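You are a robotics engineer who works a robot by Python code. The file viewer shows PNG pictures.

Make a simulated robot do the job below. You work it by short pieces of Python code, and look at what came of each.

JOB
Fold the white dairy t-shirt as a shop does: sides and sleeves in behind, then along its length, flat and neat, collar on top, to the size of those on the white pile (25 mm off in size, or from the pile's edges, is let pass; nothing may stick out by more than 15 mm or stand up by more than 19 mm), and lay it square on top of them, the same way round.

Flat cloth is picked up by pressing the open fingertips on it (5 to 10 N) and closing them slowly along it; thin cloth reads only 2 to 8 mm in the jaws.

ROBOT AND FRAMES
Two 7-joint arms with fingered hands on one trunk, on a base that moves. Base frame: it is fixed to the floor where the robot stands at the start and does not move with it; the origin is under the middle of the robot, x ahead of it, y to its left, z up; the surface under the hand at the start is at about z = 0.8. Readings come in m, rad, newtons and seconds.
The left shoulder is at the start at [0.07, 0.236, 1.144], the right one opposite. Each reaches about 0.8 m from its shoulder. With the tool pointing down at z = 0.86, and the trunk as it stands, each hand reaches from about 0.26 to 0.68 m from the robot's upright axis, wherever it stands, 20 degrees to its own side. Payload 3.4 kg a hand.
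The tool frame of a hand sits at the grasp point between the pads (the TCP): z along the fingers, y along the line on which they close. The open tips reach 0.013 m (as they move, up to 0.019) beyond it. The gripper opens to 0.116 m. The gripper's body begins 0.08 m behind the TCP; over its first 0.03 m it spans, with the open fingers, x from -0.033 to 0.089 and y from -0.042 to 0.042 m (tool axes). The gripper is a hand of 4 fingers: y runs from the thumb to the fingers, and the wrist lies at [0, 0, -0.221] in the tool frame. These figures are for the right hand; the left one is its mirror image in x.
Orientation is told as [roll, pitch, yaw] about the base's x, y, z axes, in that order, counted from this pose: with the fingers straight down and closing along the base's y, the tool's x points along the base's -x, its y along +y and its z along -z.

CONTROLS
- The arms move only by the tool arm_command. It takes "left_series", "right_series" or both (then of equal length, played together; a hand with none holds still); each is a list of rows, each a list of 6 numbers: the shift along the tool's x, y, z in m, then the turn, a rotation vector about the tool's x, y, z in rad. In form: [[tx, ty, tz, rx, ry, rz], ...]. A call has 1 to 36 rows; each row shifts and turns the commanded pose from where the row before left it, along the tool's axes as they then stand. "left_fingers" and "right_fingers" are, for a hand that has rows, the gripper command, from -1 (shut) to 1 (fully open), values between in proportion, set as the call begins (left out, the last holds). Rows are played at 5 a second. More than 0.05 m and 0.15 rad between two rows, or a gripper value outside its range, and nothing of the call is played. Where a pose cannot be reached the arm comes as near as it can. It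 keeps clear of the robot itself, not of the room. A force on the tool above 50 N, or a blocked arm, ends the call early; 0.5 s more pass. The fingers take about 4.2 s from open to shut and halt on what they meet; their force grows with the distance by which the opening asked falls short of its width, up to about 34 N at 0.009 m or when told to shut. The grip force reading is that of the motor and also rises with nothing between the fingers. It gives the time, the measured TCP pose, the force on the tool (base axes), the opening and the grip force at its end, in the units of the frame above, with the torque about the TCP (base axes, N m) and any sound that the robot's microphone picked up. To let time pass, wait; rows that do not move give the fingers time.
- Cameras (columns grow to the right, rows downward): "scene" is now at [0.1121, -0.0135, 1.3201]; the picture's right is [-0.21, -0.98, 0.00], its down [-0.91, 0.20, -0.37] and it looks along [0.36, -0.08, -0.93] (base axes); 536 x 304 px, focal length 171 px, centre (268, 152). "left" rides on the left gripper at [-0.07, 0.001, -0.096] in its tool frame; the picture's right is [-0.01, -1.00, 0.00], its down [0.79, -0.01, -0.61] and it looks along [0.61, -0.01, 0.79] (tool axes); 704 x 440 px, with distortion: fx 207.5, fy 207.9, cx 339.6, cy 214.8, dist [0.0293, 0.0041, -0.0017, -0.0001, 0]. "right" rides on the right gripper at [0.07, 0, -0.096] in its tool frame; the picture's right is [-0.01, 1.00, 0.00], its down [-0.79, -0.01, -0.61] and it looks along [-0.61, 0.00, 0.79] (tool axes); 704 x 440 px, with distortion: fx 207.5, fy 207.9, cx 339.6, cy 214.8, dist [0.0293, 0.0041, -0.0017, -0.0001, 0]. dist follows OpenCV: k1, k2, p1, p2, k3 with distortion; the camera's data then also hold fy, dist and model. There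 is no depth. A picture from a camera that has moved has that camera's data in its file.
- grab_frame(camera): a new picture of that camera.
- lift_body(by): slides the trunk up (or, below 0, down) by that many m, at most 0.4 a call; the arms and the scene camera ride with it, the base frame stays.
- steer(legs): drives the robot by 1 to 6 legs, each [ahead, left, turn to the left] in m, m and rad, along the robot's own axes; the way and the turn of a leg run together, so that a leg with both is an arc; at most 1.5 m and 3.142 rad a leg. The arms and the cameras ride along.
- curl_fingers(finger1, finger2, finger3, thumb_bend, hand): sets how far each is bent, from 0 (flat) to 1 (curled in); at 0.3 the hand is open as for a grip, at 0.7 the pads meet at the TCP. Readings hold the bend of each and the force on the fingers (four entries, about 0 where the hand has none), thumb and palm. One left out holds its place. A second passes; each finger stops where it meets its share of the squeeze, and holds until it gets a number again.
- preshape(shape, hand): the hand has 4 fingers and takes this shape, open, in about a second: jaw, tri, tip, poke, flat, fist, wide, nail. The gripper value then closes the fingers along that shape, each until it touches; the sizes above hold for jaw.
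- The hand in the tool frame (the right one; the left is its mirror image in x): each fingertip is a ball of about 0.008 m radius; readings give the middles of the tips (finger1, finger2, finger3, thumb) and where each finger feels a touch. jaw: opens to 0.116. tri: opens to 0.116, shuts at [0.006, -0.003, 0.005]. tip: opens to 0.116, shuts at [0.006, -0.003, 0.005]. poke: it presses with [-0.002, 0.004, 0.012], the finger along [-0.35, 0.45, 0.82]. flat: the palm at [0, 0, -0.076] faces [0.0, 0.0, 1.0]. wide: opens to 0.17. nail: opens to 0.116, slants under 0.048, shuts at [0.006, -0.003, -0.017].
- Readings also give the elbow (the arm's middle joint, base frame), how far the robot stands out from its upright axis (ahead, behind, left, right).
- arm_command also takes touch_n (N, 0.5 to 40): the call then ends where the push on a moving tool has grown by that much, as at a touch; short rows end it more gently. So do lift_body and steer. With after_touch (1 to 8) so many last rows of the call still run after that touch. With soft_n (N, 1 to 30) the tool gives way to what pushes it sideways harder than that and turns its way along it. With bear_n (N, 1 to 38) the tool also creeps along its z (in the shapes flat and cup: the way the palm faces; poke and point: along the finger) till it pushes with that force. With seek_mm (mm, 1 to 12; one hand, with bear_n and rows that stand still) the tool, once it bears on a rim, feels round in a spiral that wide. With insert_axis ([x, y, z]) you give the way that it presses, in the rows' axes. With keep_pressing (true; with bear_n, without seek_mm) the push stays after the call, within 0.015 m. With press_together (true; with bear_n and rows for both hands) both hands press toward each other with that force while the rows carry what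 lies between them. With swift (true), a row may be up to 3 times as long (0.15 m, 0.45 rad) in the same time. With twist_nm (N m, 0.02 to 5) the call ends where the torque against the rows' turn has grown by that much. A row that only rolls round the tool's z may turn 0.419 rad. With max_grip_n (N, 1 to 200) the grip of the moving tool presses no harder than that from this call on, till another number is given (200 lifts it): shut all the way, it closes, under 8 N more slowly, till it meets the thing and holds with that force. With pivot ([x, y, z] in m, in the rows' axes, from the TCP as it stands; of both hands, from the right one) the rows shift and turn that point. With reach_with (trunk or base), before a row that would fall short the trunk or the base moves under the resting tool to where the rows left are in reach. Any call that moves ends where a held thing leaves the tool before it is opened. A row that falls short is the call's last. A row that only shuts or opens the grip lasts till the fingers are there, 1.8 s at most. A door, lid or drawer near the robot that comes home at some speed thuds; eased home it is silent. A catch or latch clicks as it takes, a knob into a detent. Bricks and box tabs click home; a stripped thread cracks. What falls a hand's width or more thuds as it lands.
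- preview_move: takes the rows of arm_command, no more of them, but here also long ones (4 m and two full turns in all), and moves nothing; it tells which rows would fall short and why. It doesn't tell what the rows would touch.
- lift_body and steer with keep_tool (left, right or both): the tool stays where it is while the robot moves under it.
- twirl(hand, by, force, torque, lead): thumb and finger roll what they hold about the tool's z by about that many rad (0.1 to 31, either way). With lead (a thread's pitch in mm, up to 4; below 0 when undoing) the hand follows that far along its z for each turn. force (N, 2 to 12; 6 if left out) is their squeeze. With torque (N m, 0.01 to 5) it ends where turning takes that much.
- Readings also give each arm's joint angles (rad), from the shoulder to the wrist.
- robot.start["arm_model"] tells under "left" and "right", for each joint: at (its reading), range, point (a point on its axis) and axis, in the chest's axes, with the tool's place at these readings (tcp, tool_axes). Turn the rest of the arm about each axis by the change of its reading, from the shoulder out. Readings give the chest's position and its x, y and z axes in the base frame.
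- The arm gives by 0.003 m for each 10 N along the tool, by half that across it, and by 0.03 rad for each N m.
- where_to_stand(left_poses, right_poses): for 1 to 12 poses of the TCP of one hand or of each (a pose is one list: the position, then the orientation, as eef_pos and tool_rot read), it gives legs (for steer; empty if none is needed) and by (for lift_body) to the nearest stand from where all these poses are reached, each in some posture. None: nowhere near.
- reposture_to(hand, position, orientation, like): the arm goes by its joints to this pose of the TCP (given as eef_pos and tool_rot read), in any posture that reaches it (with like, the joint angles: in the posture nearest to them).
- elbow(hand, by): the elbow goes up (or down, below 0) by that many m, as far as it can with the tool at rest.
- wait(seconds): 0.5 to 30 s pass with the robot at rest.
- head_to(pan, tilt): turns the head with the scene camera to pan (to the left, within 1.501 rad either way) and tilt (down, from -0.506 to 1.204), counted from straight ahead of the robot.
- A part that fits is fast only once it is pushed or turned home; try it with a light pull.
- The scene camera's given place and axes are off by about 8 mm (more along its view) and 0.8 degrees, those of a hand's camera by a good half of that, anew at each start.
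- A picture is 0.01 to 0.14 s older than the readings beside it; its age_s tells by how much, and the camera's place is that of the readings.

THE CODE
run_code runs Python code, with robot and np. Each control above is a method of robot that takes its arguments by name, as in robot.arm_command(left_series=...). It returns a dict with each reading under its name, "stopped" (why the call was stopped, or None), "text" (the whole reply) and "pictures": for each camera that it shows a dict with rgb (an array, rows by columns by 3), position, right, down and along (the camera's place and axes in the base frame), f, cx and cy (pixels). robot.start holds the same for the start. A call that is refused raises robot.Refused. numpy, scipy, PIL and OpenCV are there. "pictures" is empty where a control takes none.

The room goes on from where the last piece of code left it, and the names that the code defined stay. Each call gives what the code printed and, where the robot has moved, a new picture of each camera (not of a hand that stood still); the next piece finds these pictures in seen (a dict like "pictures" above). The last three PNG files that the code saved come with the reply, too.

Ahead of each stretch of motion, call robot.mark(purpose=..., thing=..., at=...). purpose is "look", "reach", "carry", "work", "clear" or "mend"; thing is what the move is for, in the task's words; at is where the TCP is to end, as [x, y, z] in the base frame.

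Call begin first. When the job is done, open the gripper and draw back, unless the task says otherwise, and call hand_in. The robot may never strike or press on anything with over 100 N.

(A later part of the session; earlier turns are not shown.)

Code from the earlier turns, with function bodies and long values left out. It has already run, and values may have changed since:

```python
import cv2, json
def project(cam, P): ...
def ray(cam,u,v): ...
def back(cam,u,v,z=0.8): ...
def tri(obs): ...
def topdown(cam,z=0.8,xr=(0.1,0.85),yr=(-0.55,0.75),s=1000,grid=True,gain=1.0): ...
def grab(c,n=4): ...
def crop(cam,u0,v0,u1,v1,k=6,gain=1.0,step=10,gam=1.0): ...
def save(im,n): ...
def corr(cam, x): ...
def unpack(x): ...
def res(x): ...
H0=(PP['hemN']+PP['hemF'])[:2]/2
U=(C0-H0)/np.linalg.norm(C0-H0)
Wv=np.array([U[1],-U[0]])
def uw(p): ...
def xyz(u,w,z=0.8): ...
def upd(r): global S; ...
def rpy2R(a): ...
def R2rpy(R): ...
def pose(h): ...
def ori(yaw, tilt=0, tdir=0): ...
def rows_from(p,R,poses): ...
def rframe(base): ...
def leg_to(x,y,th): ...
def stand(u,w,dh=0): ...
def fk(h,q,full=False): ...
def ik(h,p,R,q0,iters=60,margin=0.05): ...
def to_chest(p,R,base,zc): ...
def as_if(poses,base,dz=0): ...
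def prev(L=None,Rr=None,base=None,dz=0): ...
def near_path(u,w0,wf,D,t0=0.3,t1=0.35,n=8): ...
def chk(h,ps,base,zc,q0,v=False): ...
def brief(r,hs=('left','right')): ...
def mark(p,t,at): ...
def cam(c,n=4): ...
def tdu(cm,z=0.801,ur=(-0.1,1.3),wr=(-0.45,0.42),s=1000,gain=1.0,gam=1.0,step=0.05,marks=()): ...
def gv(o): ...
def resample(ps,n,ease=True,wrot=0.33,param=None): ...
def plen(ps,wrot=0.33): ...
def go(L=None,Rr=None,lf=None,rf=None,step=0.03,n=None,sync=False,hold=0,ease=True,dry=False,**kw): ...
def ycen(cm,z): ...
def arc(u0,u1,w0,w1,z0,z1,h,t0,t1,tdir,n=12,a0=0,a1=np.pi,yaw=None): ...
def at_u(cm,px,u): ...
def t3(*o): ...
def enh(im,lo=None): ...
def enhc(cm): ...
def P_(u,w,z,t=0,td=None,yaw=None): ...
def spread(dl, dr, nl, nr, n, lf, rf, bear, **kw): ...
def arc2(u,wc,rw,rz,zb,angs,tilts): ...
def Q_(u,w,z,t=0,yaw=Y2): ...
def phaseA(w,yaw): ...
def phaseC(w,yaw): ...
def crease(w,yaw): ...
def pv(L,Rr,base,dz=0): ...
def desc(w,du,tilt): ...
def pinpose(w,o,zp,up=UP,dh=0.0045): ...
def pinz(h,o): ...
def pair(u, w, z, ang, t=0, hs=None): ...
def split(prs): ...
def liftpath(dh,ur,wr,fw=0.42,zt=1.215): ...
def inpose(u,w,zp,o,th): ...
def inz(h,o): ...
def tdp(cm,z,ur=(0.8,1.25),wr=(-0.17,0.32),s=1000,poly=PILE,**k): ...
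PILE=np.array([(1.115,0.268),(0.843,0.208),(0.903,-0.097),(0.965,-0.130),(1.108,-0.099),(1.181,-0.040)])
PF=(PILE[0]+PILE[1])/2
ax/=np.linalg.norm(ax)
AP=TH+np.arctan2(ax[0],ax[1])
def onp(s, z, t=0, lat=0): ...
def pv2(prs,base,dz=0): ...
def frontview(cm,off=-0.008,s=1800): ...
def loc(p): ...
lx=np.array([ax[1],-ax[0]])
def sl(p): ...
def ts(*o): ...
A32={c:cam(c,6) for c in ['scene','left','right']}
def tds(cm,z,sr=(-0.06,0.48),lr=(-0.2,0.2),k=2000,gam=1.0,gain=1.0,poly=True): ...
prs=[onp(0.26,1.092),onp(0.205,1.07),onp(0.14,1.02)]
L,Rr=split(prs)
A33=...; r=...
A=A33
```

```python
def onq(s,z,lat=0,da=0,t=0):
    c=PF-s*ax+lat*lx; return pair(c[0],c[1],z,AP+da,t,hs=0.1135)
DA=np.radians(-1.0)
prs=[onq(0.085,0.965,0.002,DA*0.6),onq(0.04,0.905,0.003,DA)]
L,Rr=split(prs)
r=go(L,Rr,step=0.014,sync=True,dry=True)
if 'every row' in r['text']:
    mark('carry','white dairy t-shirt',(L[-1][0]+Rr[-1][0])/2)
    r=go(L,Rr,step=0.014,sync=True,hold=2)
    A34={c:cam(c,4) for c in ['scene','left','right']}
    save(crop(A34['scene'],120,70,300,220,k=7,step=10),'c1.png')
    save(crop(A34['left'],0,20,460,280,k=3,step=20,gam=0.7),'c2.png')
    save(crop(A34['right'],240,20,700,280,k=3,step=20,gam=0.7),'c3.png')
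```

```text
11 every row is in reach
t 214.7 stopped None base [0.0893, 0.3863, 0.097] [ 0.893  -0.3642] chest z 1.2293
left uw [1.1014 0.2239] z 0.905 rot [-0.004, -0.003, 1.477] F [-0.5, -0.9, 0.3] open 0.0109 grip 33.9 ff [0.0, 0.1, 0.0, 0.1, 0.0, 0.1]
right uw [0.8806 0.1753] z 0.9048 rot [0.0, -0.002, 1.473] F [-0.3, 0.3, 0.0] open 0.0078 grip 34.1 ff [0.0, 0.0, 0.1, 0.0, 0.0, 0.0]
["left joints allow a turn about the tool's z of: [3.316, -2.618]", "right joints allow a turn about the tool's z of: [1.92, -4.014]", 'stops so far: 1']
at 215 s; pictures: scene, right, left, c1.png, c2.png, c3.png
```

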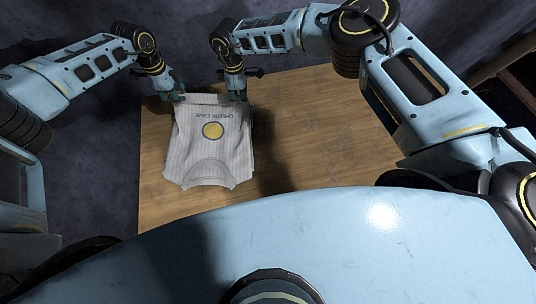

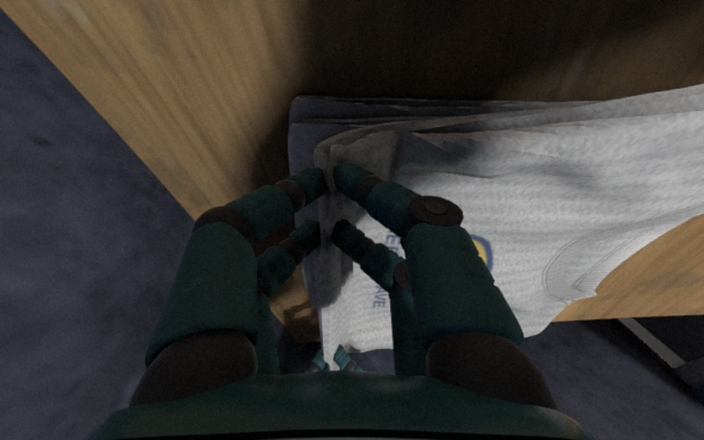

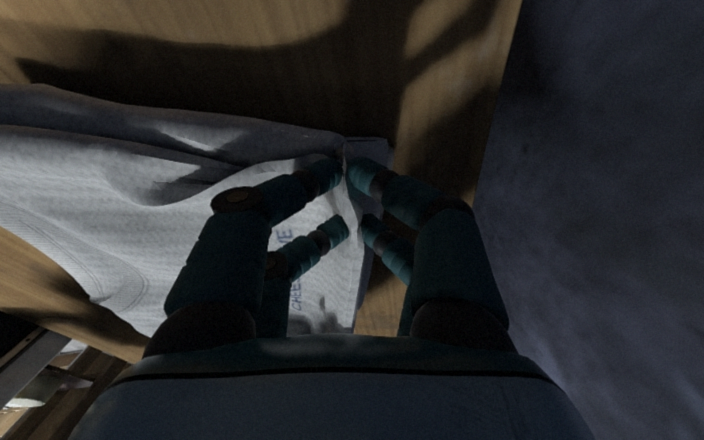

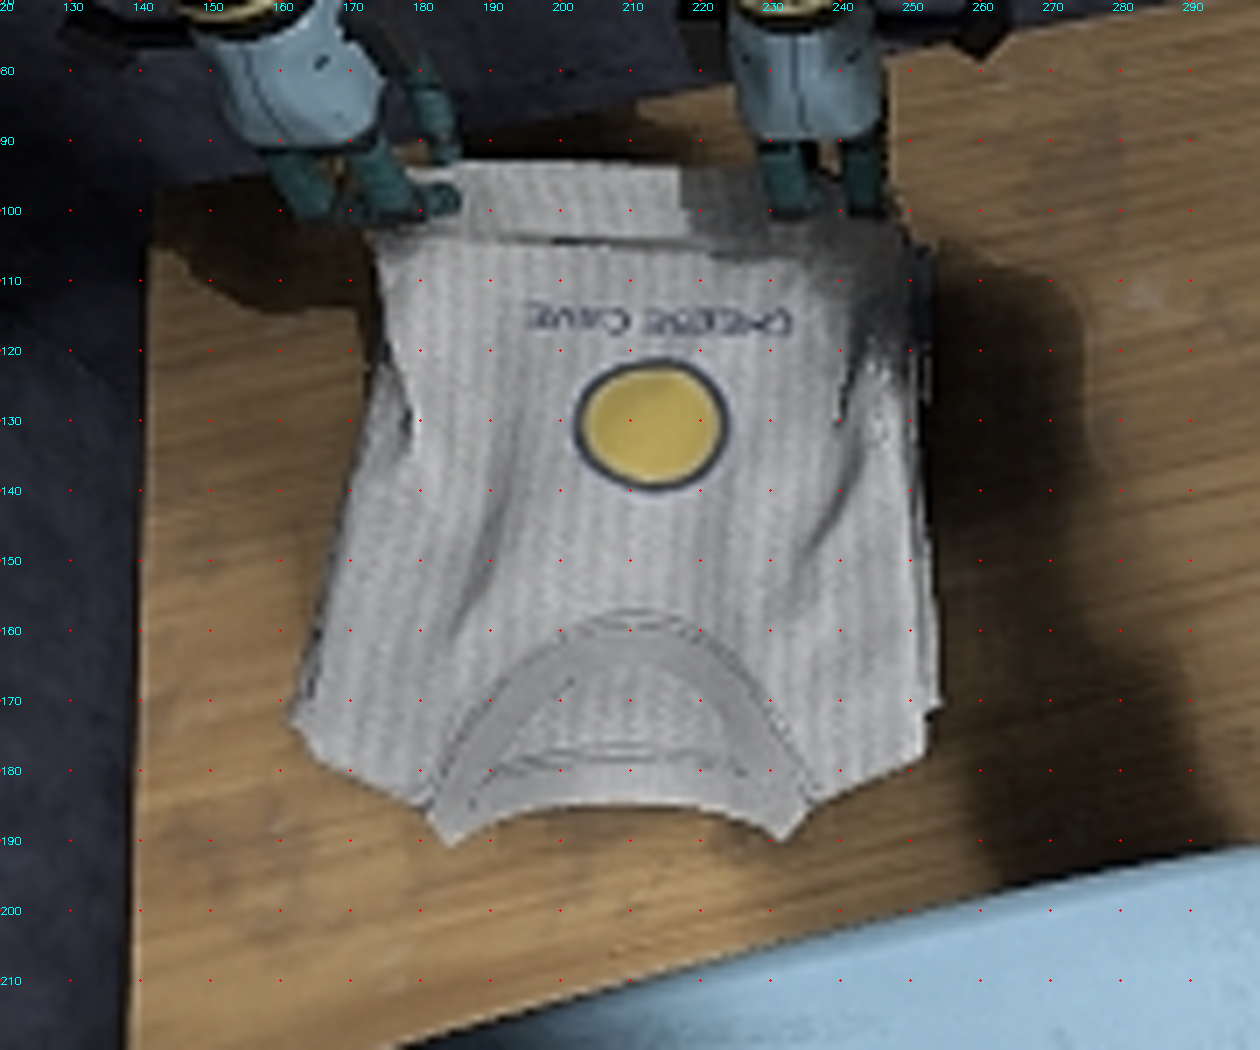

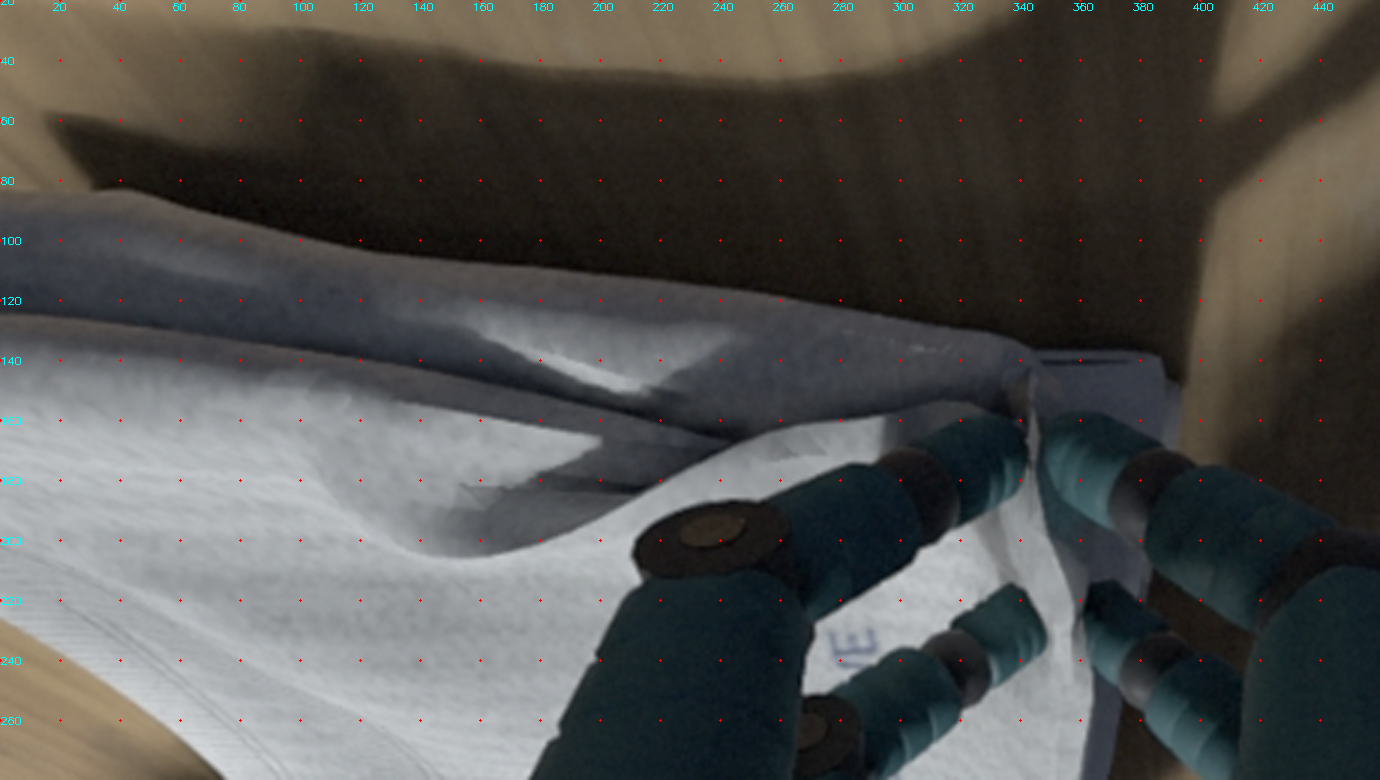

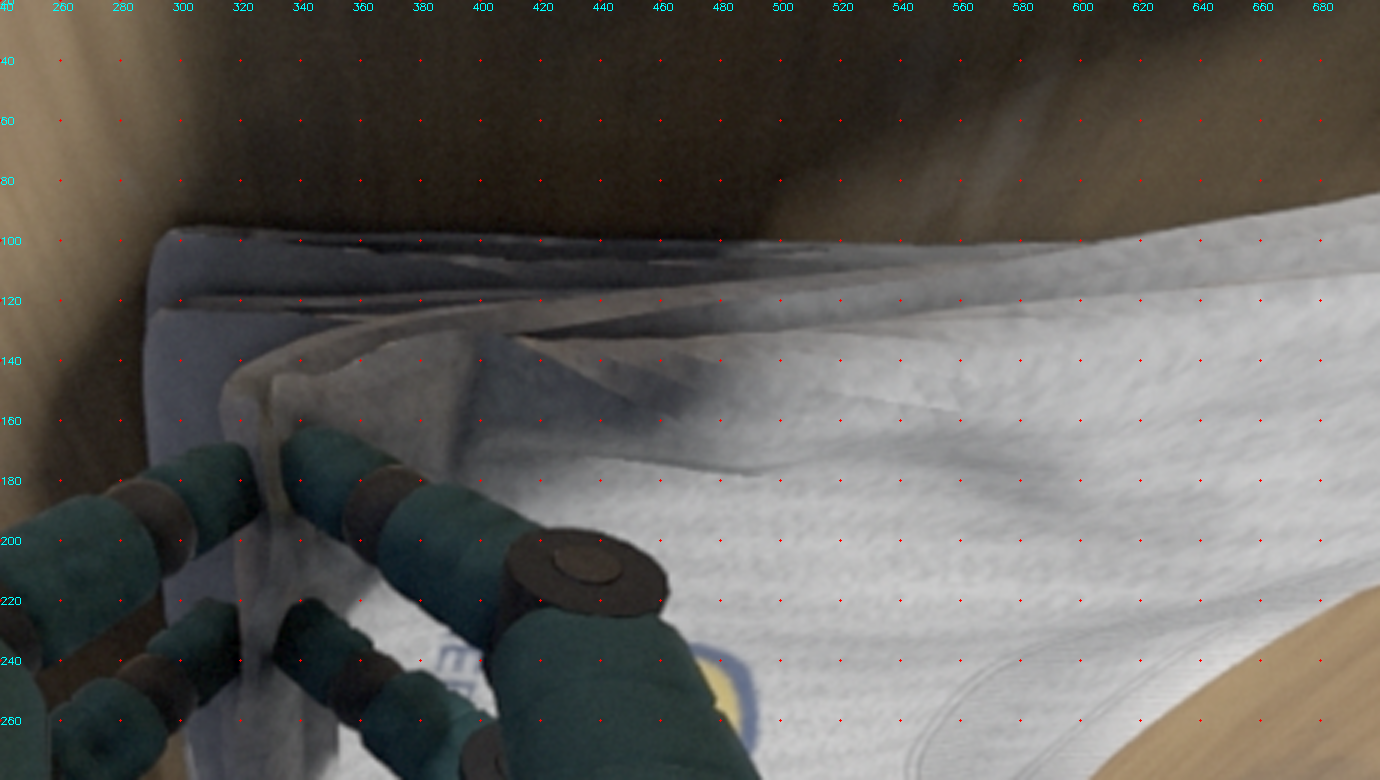

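```python
A=A34
save(np.hstack([tds(A[c],0.842,k=1150,gam=0.7) for c in ('left','scene','right')]),'c1.png')
save(tds(A['scene'],0.842,sr=(-0.06,0.42),k=2400,gam=1.0),'c2.png')
for z in (0.83,0.84,0.85):
    print(z,[list(sl(back(A['scene'],u,v,z))[:2]) for u,v in [(184.4,190.8),(231.7,190),(165,178),(252.3,178),(161.2,172.5),(254.5,170.5)]])
# far collar tips seen by the hand cameras
save(np.hstack([crop(A['left'],40,230,160,340,k=6,gam=0.8),crop(A['right'],520,230,640,340,k=6,gam=0.8)]),'c3.png')
```

```text
0.83 [[np.float64(0.3614), np.float64(0.0821)], [np.float64(0.3643), np.float64(-0.0771)], [np.float64(0.315), np.float64(0.1554)], [np.float64(0.3255), np.float64(-0.1469)], [np.float64(0.2949), np.float64(0.1723)], [np.float64(0.2989), np.float64(-0.1547)]]
0.84 [[np.float64(0.363), np.float64(0.0774)], [np.float64(0.3659), np.float64(-0.0791)], [np.float64(0.3175), np.float64(0.1495)], [np.float64(0.3278), np.float64(-0.1477)], [np.float64(0.2977), np.float64(0.1661)], [np.float64(0.3016), np.float64(-0.1554)]]
0.85 [[np.float64(0.3647), np.float64(0.0727)], [np.float64(0.3675), np.float64(-0.0811)], [np.float64(0.32), np.float64(0.1435)], [np.float64(0.3301), np.float64(-0.1485)], [np.float64(0.3005), np.float64(0.1598)], [np.float64(0.3044), np.float64(-0.156)]]
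at 215 s; pictures: c1.png, c2.png, c3.png
```

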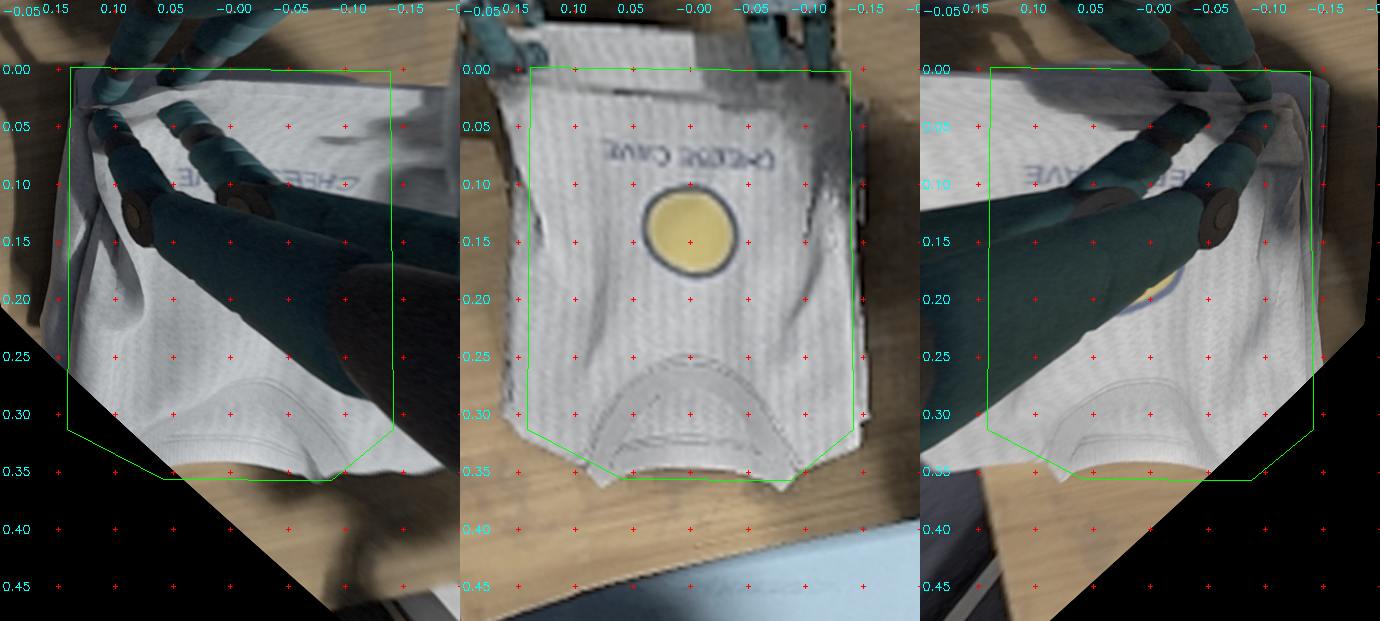

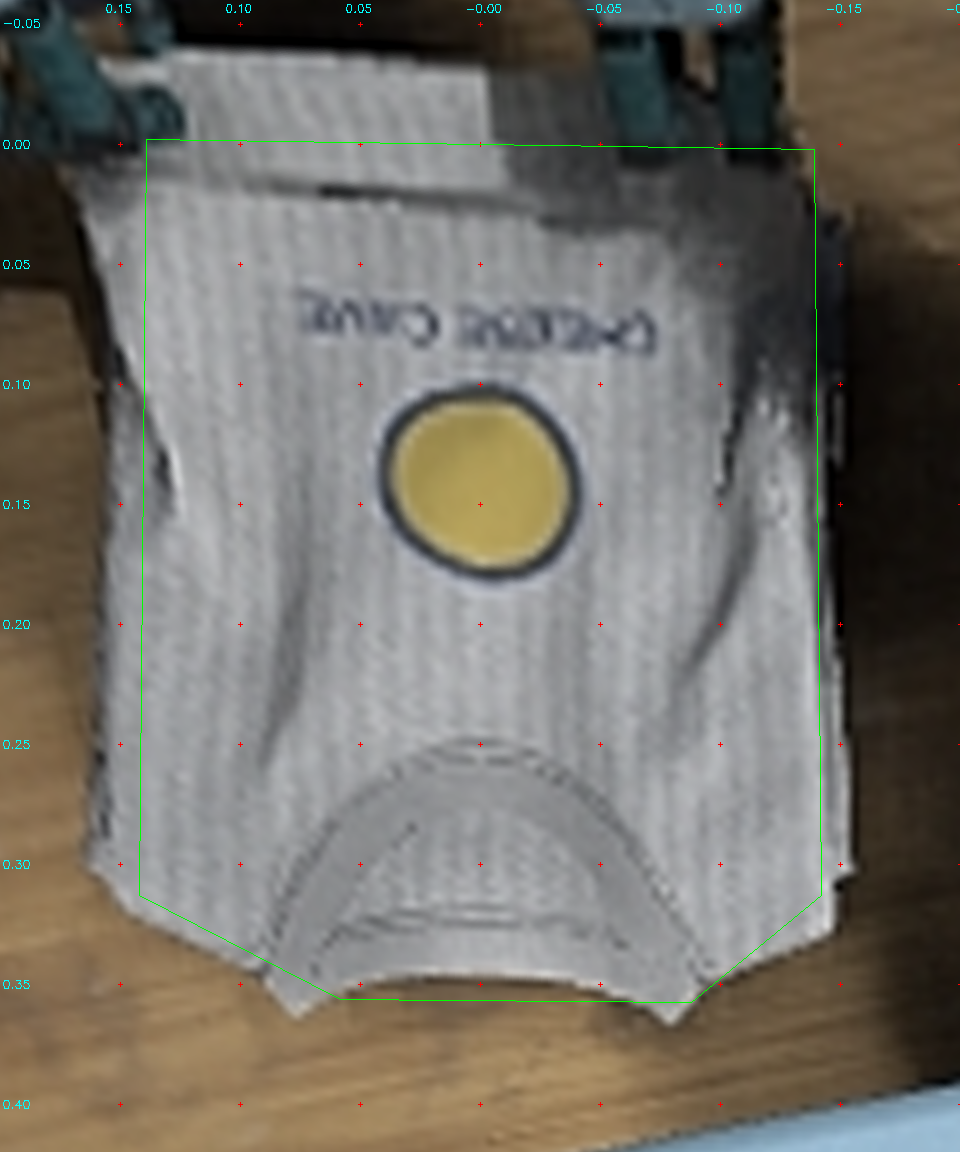

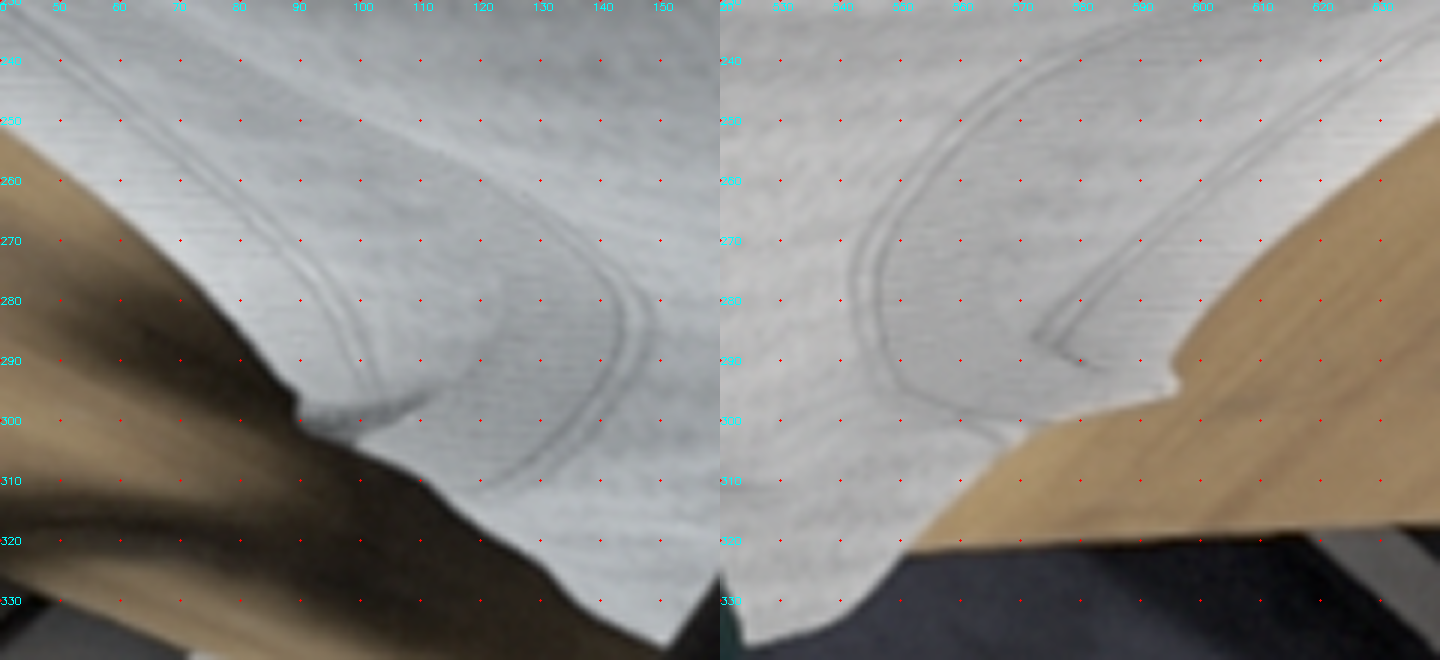

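```python
prs=[onq(0.028,0.88,0.002,DA),onq(0.022,0.860,0.001,DA)]
L,Rr=split(prs)
r=go(L,Rr,n=5,sync=True,dry=True)
if 'every row' in r['text']:
    mark('carry','white dairy t-shirt',(L[-1][0]+Rr[-1][0])/2)
    r=go(L,Rr,n=5,sync=True,touch_n=6)
    B34={c:cam(c,3) for c in ['scene','left','right']}
    mark('clear','white dairy t-shirt',(L[-1][0]+Rr[-1][0])/2)
    r=robot.arm_command(left_series=[[0.]*6]*3,right_series=[[0.]*6]*3,left_fingers=gv(0.036),right_fingers=gv(0.036)); brief(r)
    A35={c:cam(c,4) for c in ['scene','left','right']}
    save(np.hstack([crop(B34['scene'],150,70,270,200,k=6,step=10),crop(A35['scene'],150,70,270,200,k=6,step=10)]),'c1.png')
    save(np.vstack([crop(B34['left'],100,90,460,280,k=3,step=20,gam=0.6),crop(A35['left'],100,90,460,280,k=3,step=20,gam=0.6)]),'c2.png')
    save(np.vstack([crop(B34['right'],240,90,600,280,k=3,step=20,gam=0.6),crop(A35['right'],240,90,600,280,k=3,step=20,gam=0.6)]),'c3.png')
```

```text
5 every row is in reach
t 217.5 stopped stopped in row 5 (right hand): the force on the tool changed by as much as was asked; the commanded pose now lies on the row's line, as far along as the tool got base [0.0893, 0.3863, 0.097] [ 0.893  -0.3642] chest z 1.2293
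left uw [1.0947 0.2413] z 0.8633 rot [0.0, -0.002, 1.471] F [-1.1, -0.6, 3.2] open 0.0111 grip 34.1 ff [0.0, 0.0, 0.1, 0.1, 0.0, 0.0]
right uw [0.8735 0.1913] z 0.8644 rot [-0.002, 0.0, 1.473] F [-1.1, 0.0, 4.0] open 0.0078 grip 34.2 ff [0.0, 0.0, 0.1, 0.1, 0.0, 0.1]
["left joints allow a turn about the tool's z of: [3.142, -2.618]", "right joints allow a turn about the tool's z of: [2.094, -4.014]", 'stops so far: 1', "stopped in row 5 (right hand): the force on the tool changed by as much as was asked; the commanded pose now lies on the row's line, as far along as the tool got"]
t 219.7 stopped None base [0.0893, 0.3863, 0.097] [ 0.893  -0.3642] chest z 1.2293
left uw [1.0948 0.2413] z 0.8627 rot [0.002, -0.002, 1.471] F [-0.3, -0.9, 1.0] open 0.0372 grip 0.1 ff [0.0, 0.0, 0.0, 0.0, 0.0, 0.0]
right uw [0.874  0.1912] z 0.8632 rot [0.0, -0.002, 1.471] F [-1.0, 0.1, 1.4] open 0.0374 grip 0.0 ff [0.0, 0.0, 0.0, 0.1, 0.1, 0.1]
at 220 s; pictures: scene, right, left, c1.png, c2.png, c3.png
```

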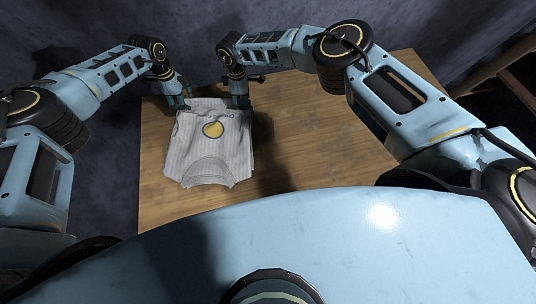

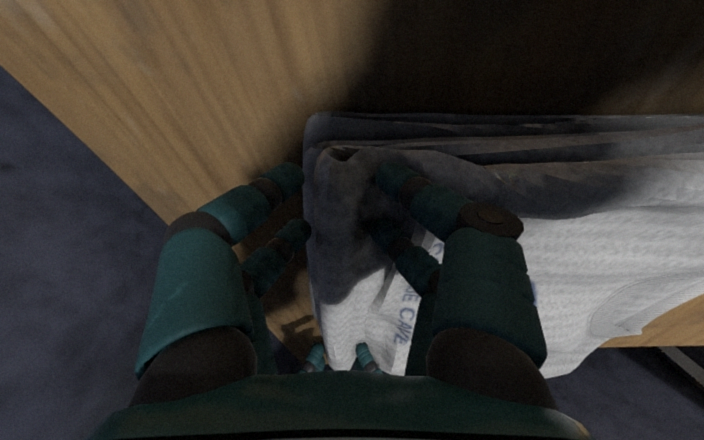

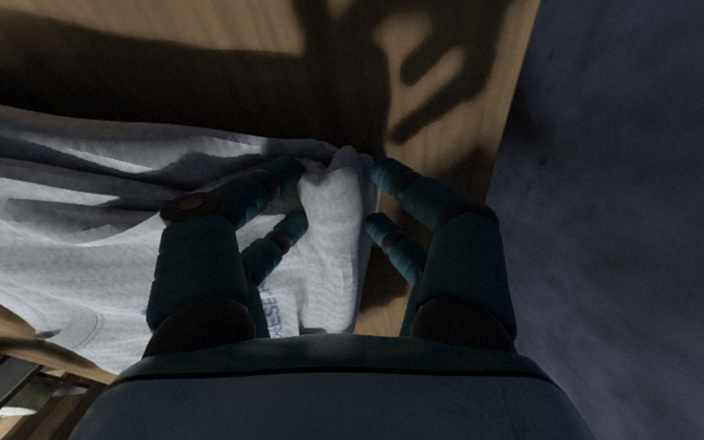

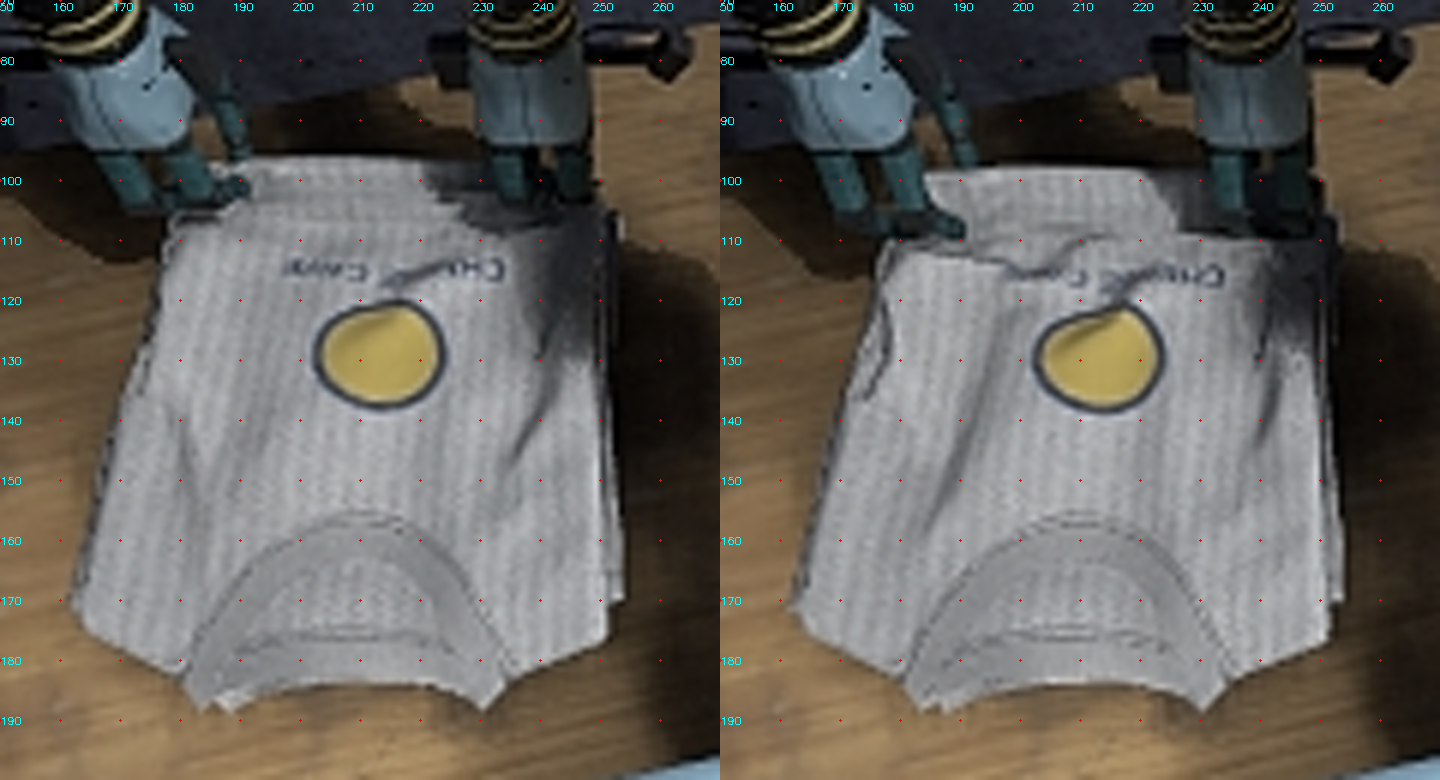

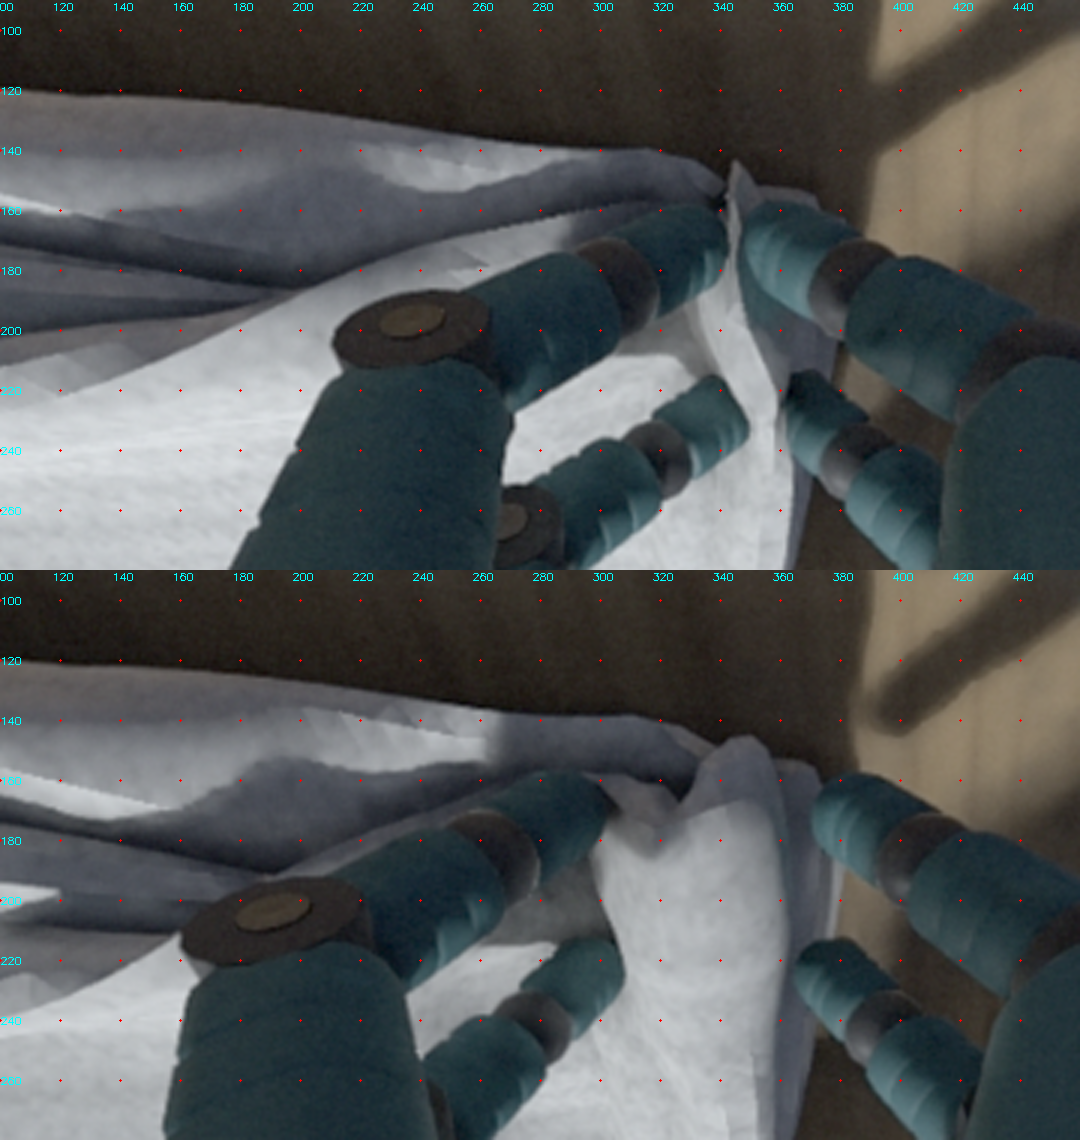

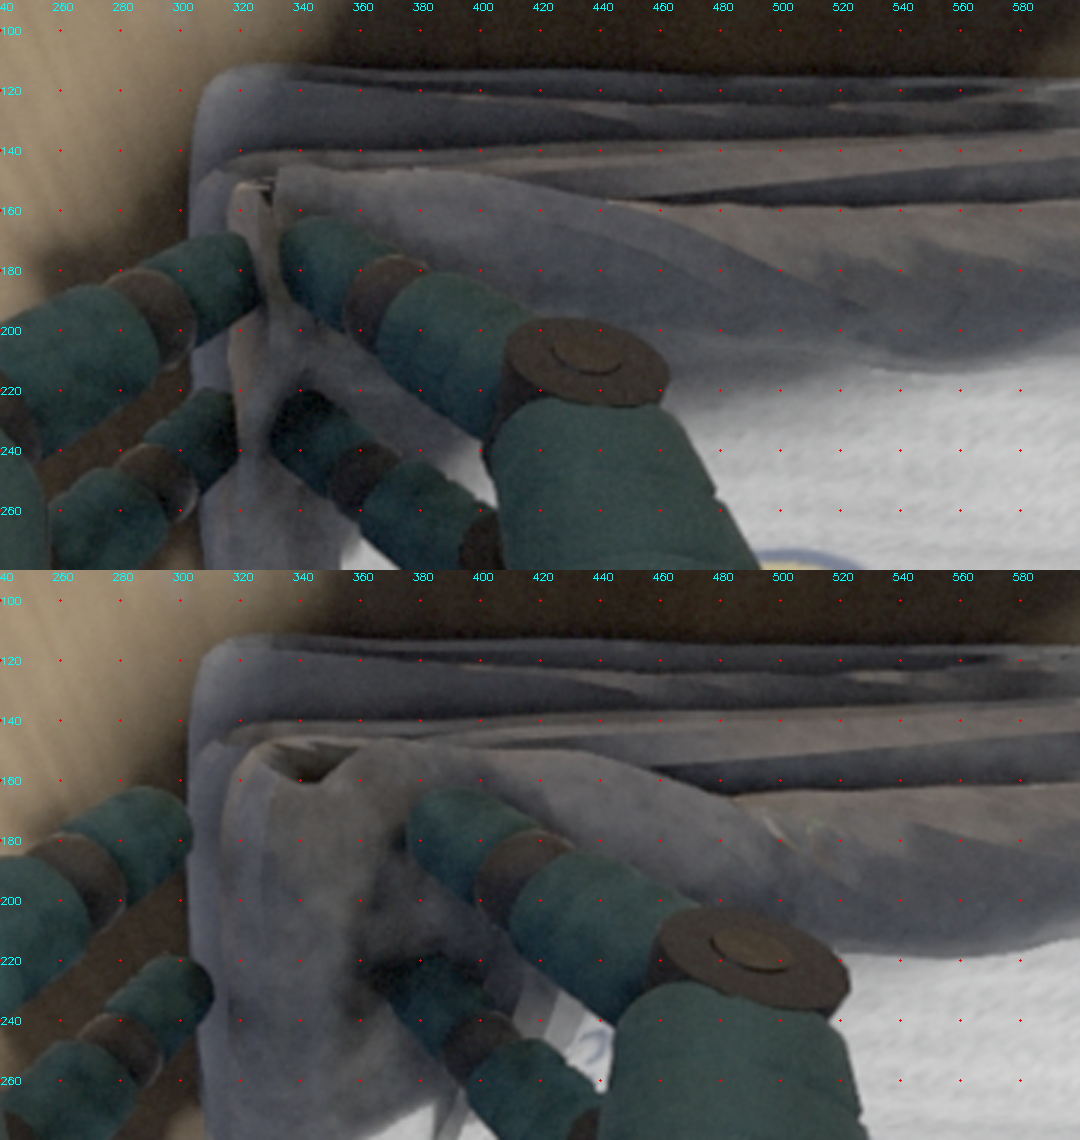

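```python
prs=[onq(0.002,0.8635,0.001,DA)]
L,Rr=split(prs)
prs2=[onq(0.002,0.885,0.001,DA),onq(0.03,0.91,0.001,DA)]
L2_,R2_=split(prs2)
r=go(L+L2_,Rr+R2_,n=12,sync=True,dry=True)
if 'every row' in r['text']:
    mark('work','white dairy t-shirt',(L[-1][0]+Rr[-1][0])/2)
    r=go(L,Rr,n=5,sync=True,hold=1)
    B35={c:cam(c,3) for c in ['scene','left','right']}
    mark('clear','white dairy t-shirt',(L2_[-1][0]+R2_[-1][0])/2)
    r=go(L2_,R2_,n=5,sync=True)
    A36={c:cam(c,4) for c in ['scene','left','right']}
    save(np.hstack([crop(B35['scene'],150,70,270,200,k=6,step=10),crop(A36['scene'],150,70,270,200,k=6,step=10)]),'c1.png')
    save(np.vstack([crop(B35['left'],100,90,460,280,k=3,step=20,gam=0.6),crop(A36['left'],100,90,460,280,k=3,step=20,gam=0.6)]),'c2.png')
    save(np.vstack([crop(B35['right'],240,90,600,280,k=3,step=20,gam=0.6),crop(A36['right'],240,90,600,280,k=3,step=20,gam=0.6)]),'c3.png')
```

```text
12 every row is in reach
t 222.7 stopped None base [0.0893, 0.3863, 0.097] [ 0.893  -0.3642] chest z 1.2293
left uw [1.0925 0.2607] z 0.863 rot [0.004, 0.0, 1.471] F [0.0, -1.2, 1.4] open 0.0357 grip 0.0 ff [0.1, 0.0, 0.1, 0.0, 0.0, 0.0]
right uw [0.8695 0.2117] z 0.8632 rot [0.002, 0.0, 1.471] F [-0.8, 0.1, 0.9] open 0.037 grip 0.1 ff [0.0, 0.0, 0.0, 0.1, 0.1, 0.1]
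["left joints allow a turn about the tool's z of: [3.142, -2.793]", "right joints allow a turn about the tool's z of: [2.094, -3.84]", 'stops so far: 1']
t 224.3 stopped None base [0.0893, 0.3863, 0.097] [ 0.893  -0.3642] chest z 1.2293
left uw [1.0967 0.2335] z 0.9095 rot [0.004, 0.0, 1.471] F [0.6, -1.0, 0.0] open 0.0361 grip 0.0 ff [0.1, 0.0, 0.0, 0.0, 0.0, 0.0]
right uw [0.8748 0.183 ] z 0.9102 rot [0.002, -0.002, 1.47] F [0.3, -0.2, -0.1] open 0.037 grip 0.1 ff [0.0, 0.1, 0.0, 0.0, 0.0, 0.0]
["left joints allow a turn about the tool's z of: [3.316, -2.618]", "right joints allow a turn about the tool's z of: [1.92, -4.014]", 'stops so far: 1']
at 224 s; pictures: scene, right, left, c1.png, c2.png, c3.png
```

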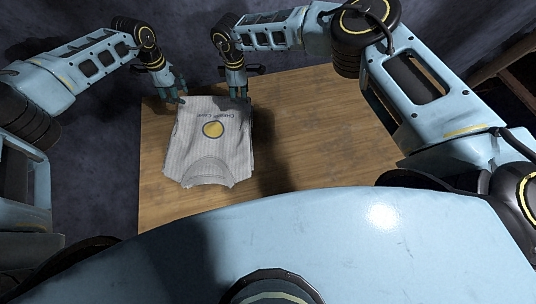

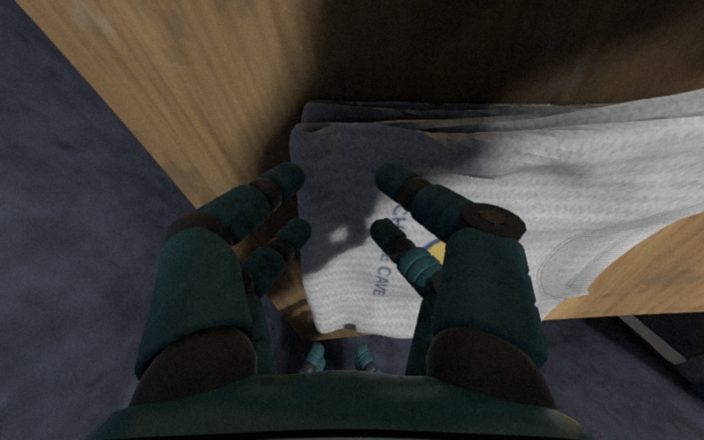

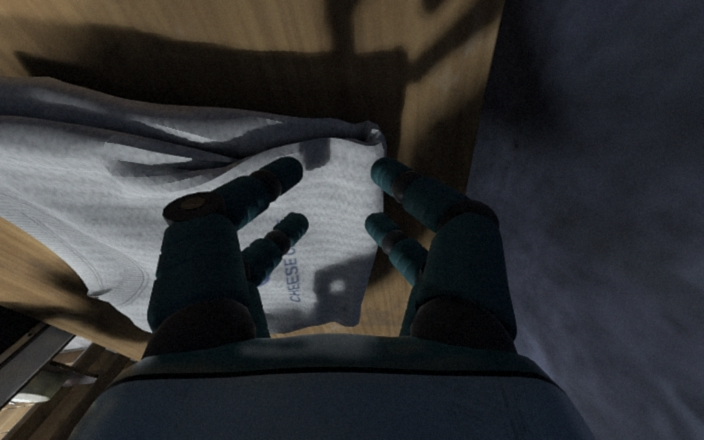

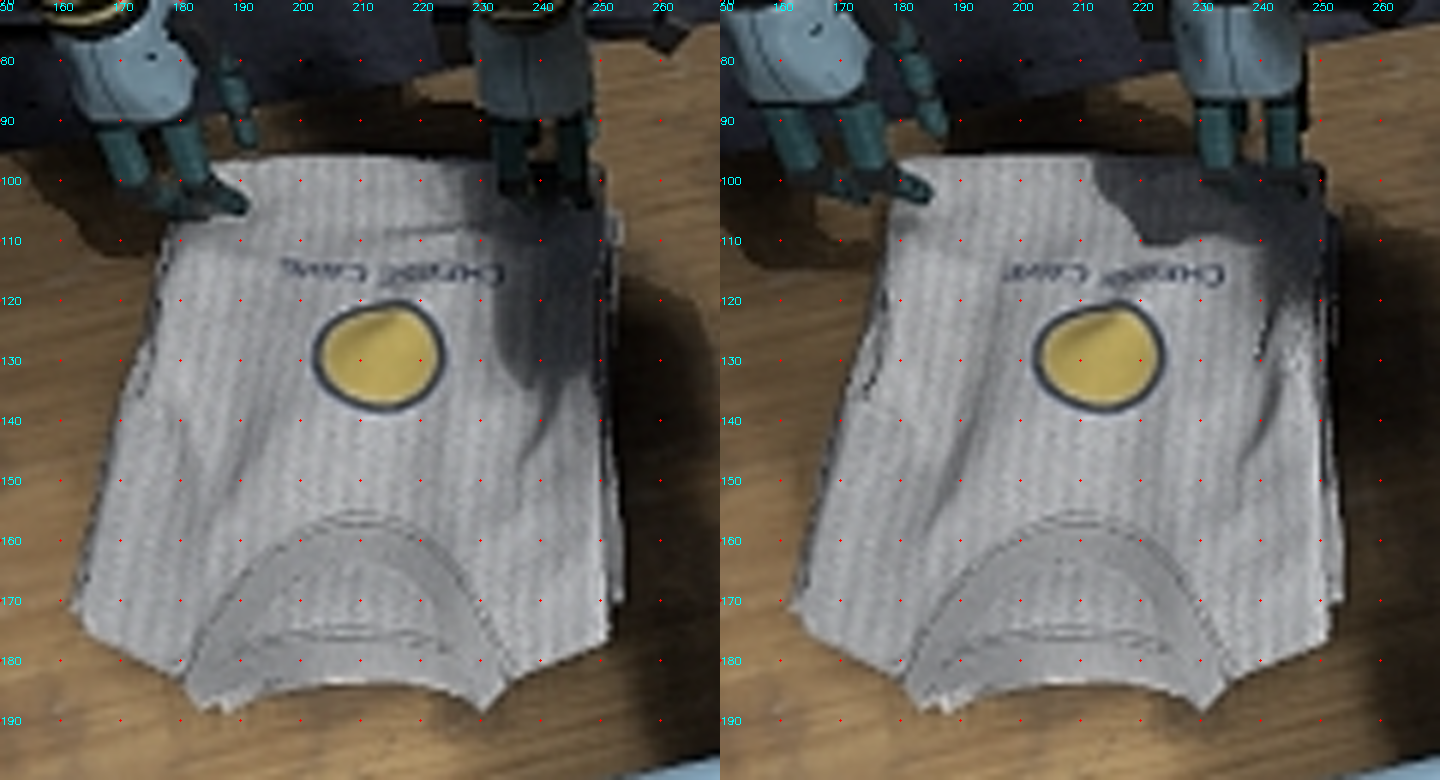

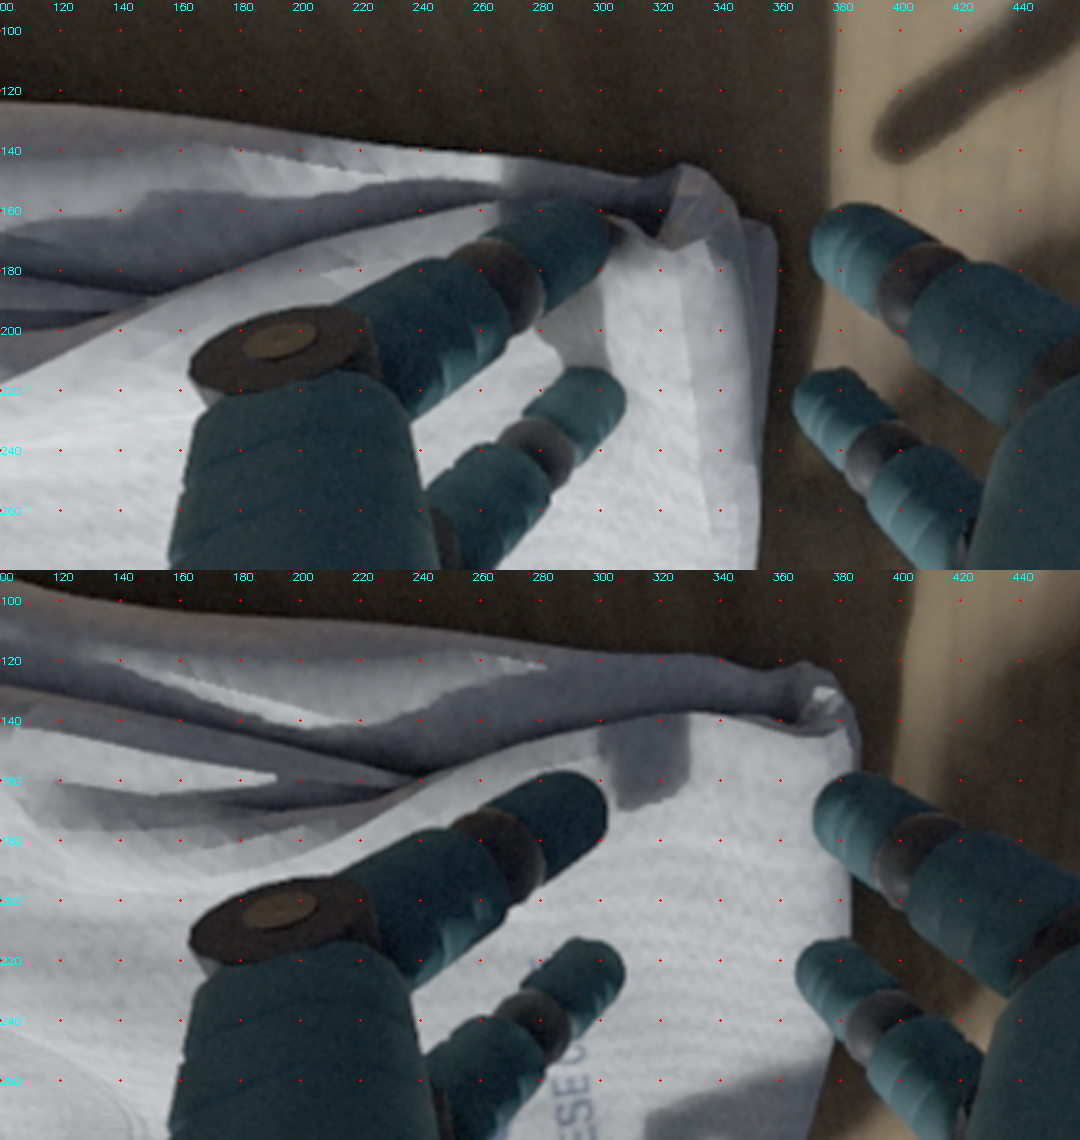

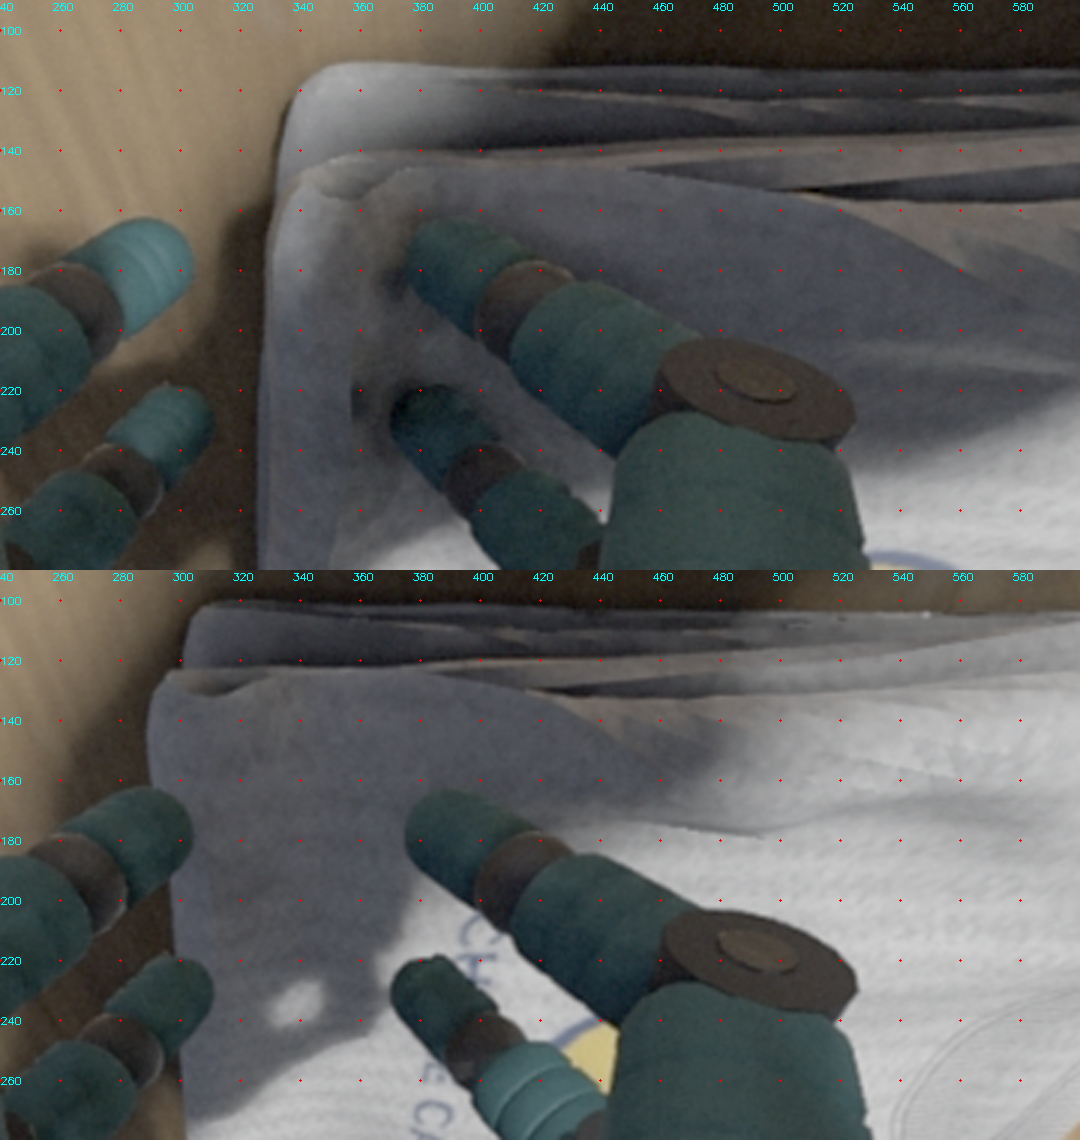

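```python
print('far R',ts((A32['right'],124.5,89.5),(A33['right'],227.5,100),(A34['right'],293,123),(B34['right'],311,147)))
print('far L',ts((A32['left'],547.5,93.5),(A33['left'],451.5,106),(A34['left'],386,140)))
A=A36
save(np.hstack([tds(A[c],0.85,k=1150,gam=0.7,sr=(-0.06,0.42)) for c in ('left','scene','right')]),'c1.png')
save(tds(A['scene'],0.85,sr=(-0.06,0.42),k=2400,gam=1.0),'c2.png')
```

```text
far R (array([ 0.0065, -0.1378,  0.8334]), array([0.0009, 0.0008, 0.0005, 0.0005]))
far L (array([-0.0031,  0.1277,  0.8237]), array([0.0009, 0.0006, 0.0004]))
at 224 s; pictures: c1.png, c2.png
```

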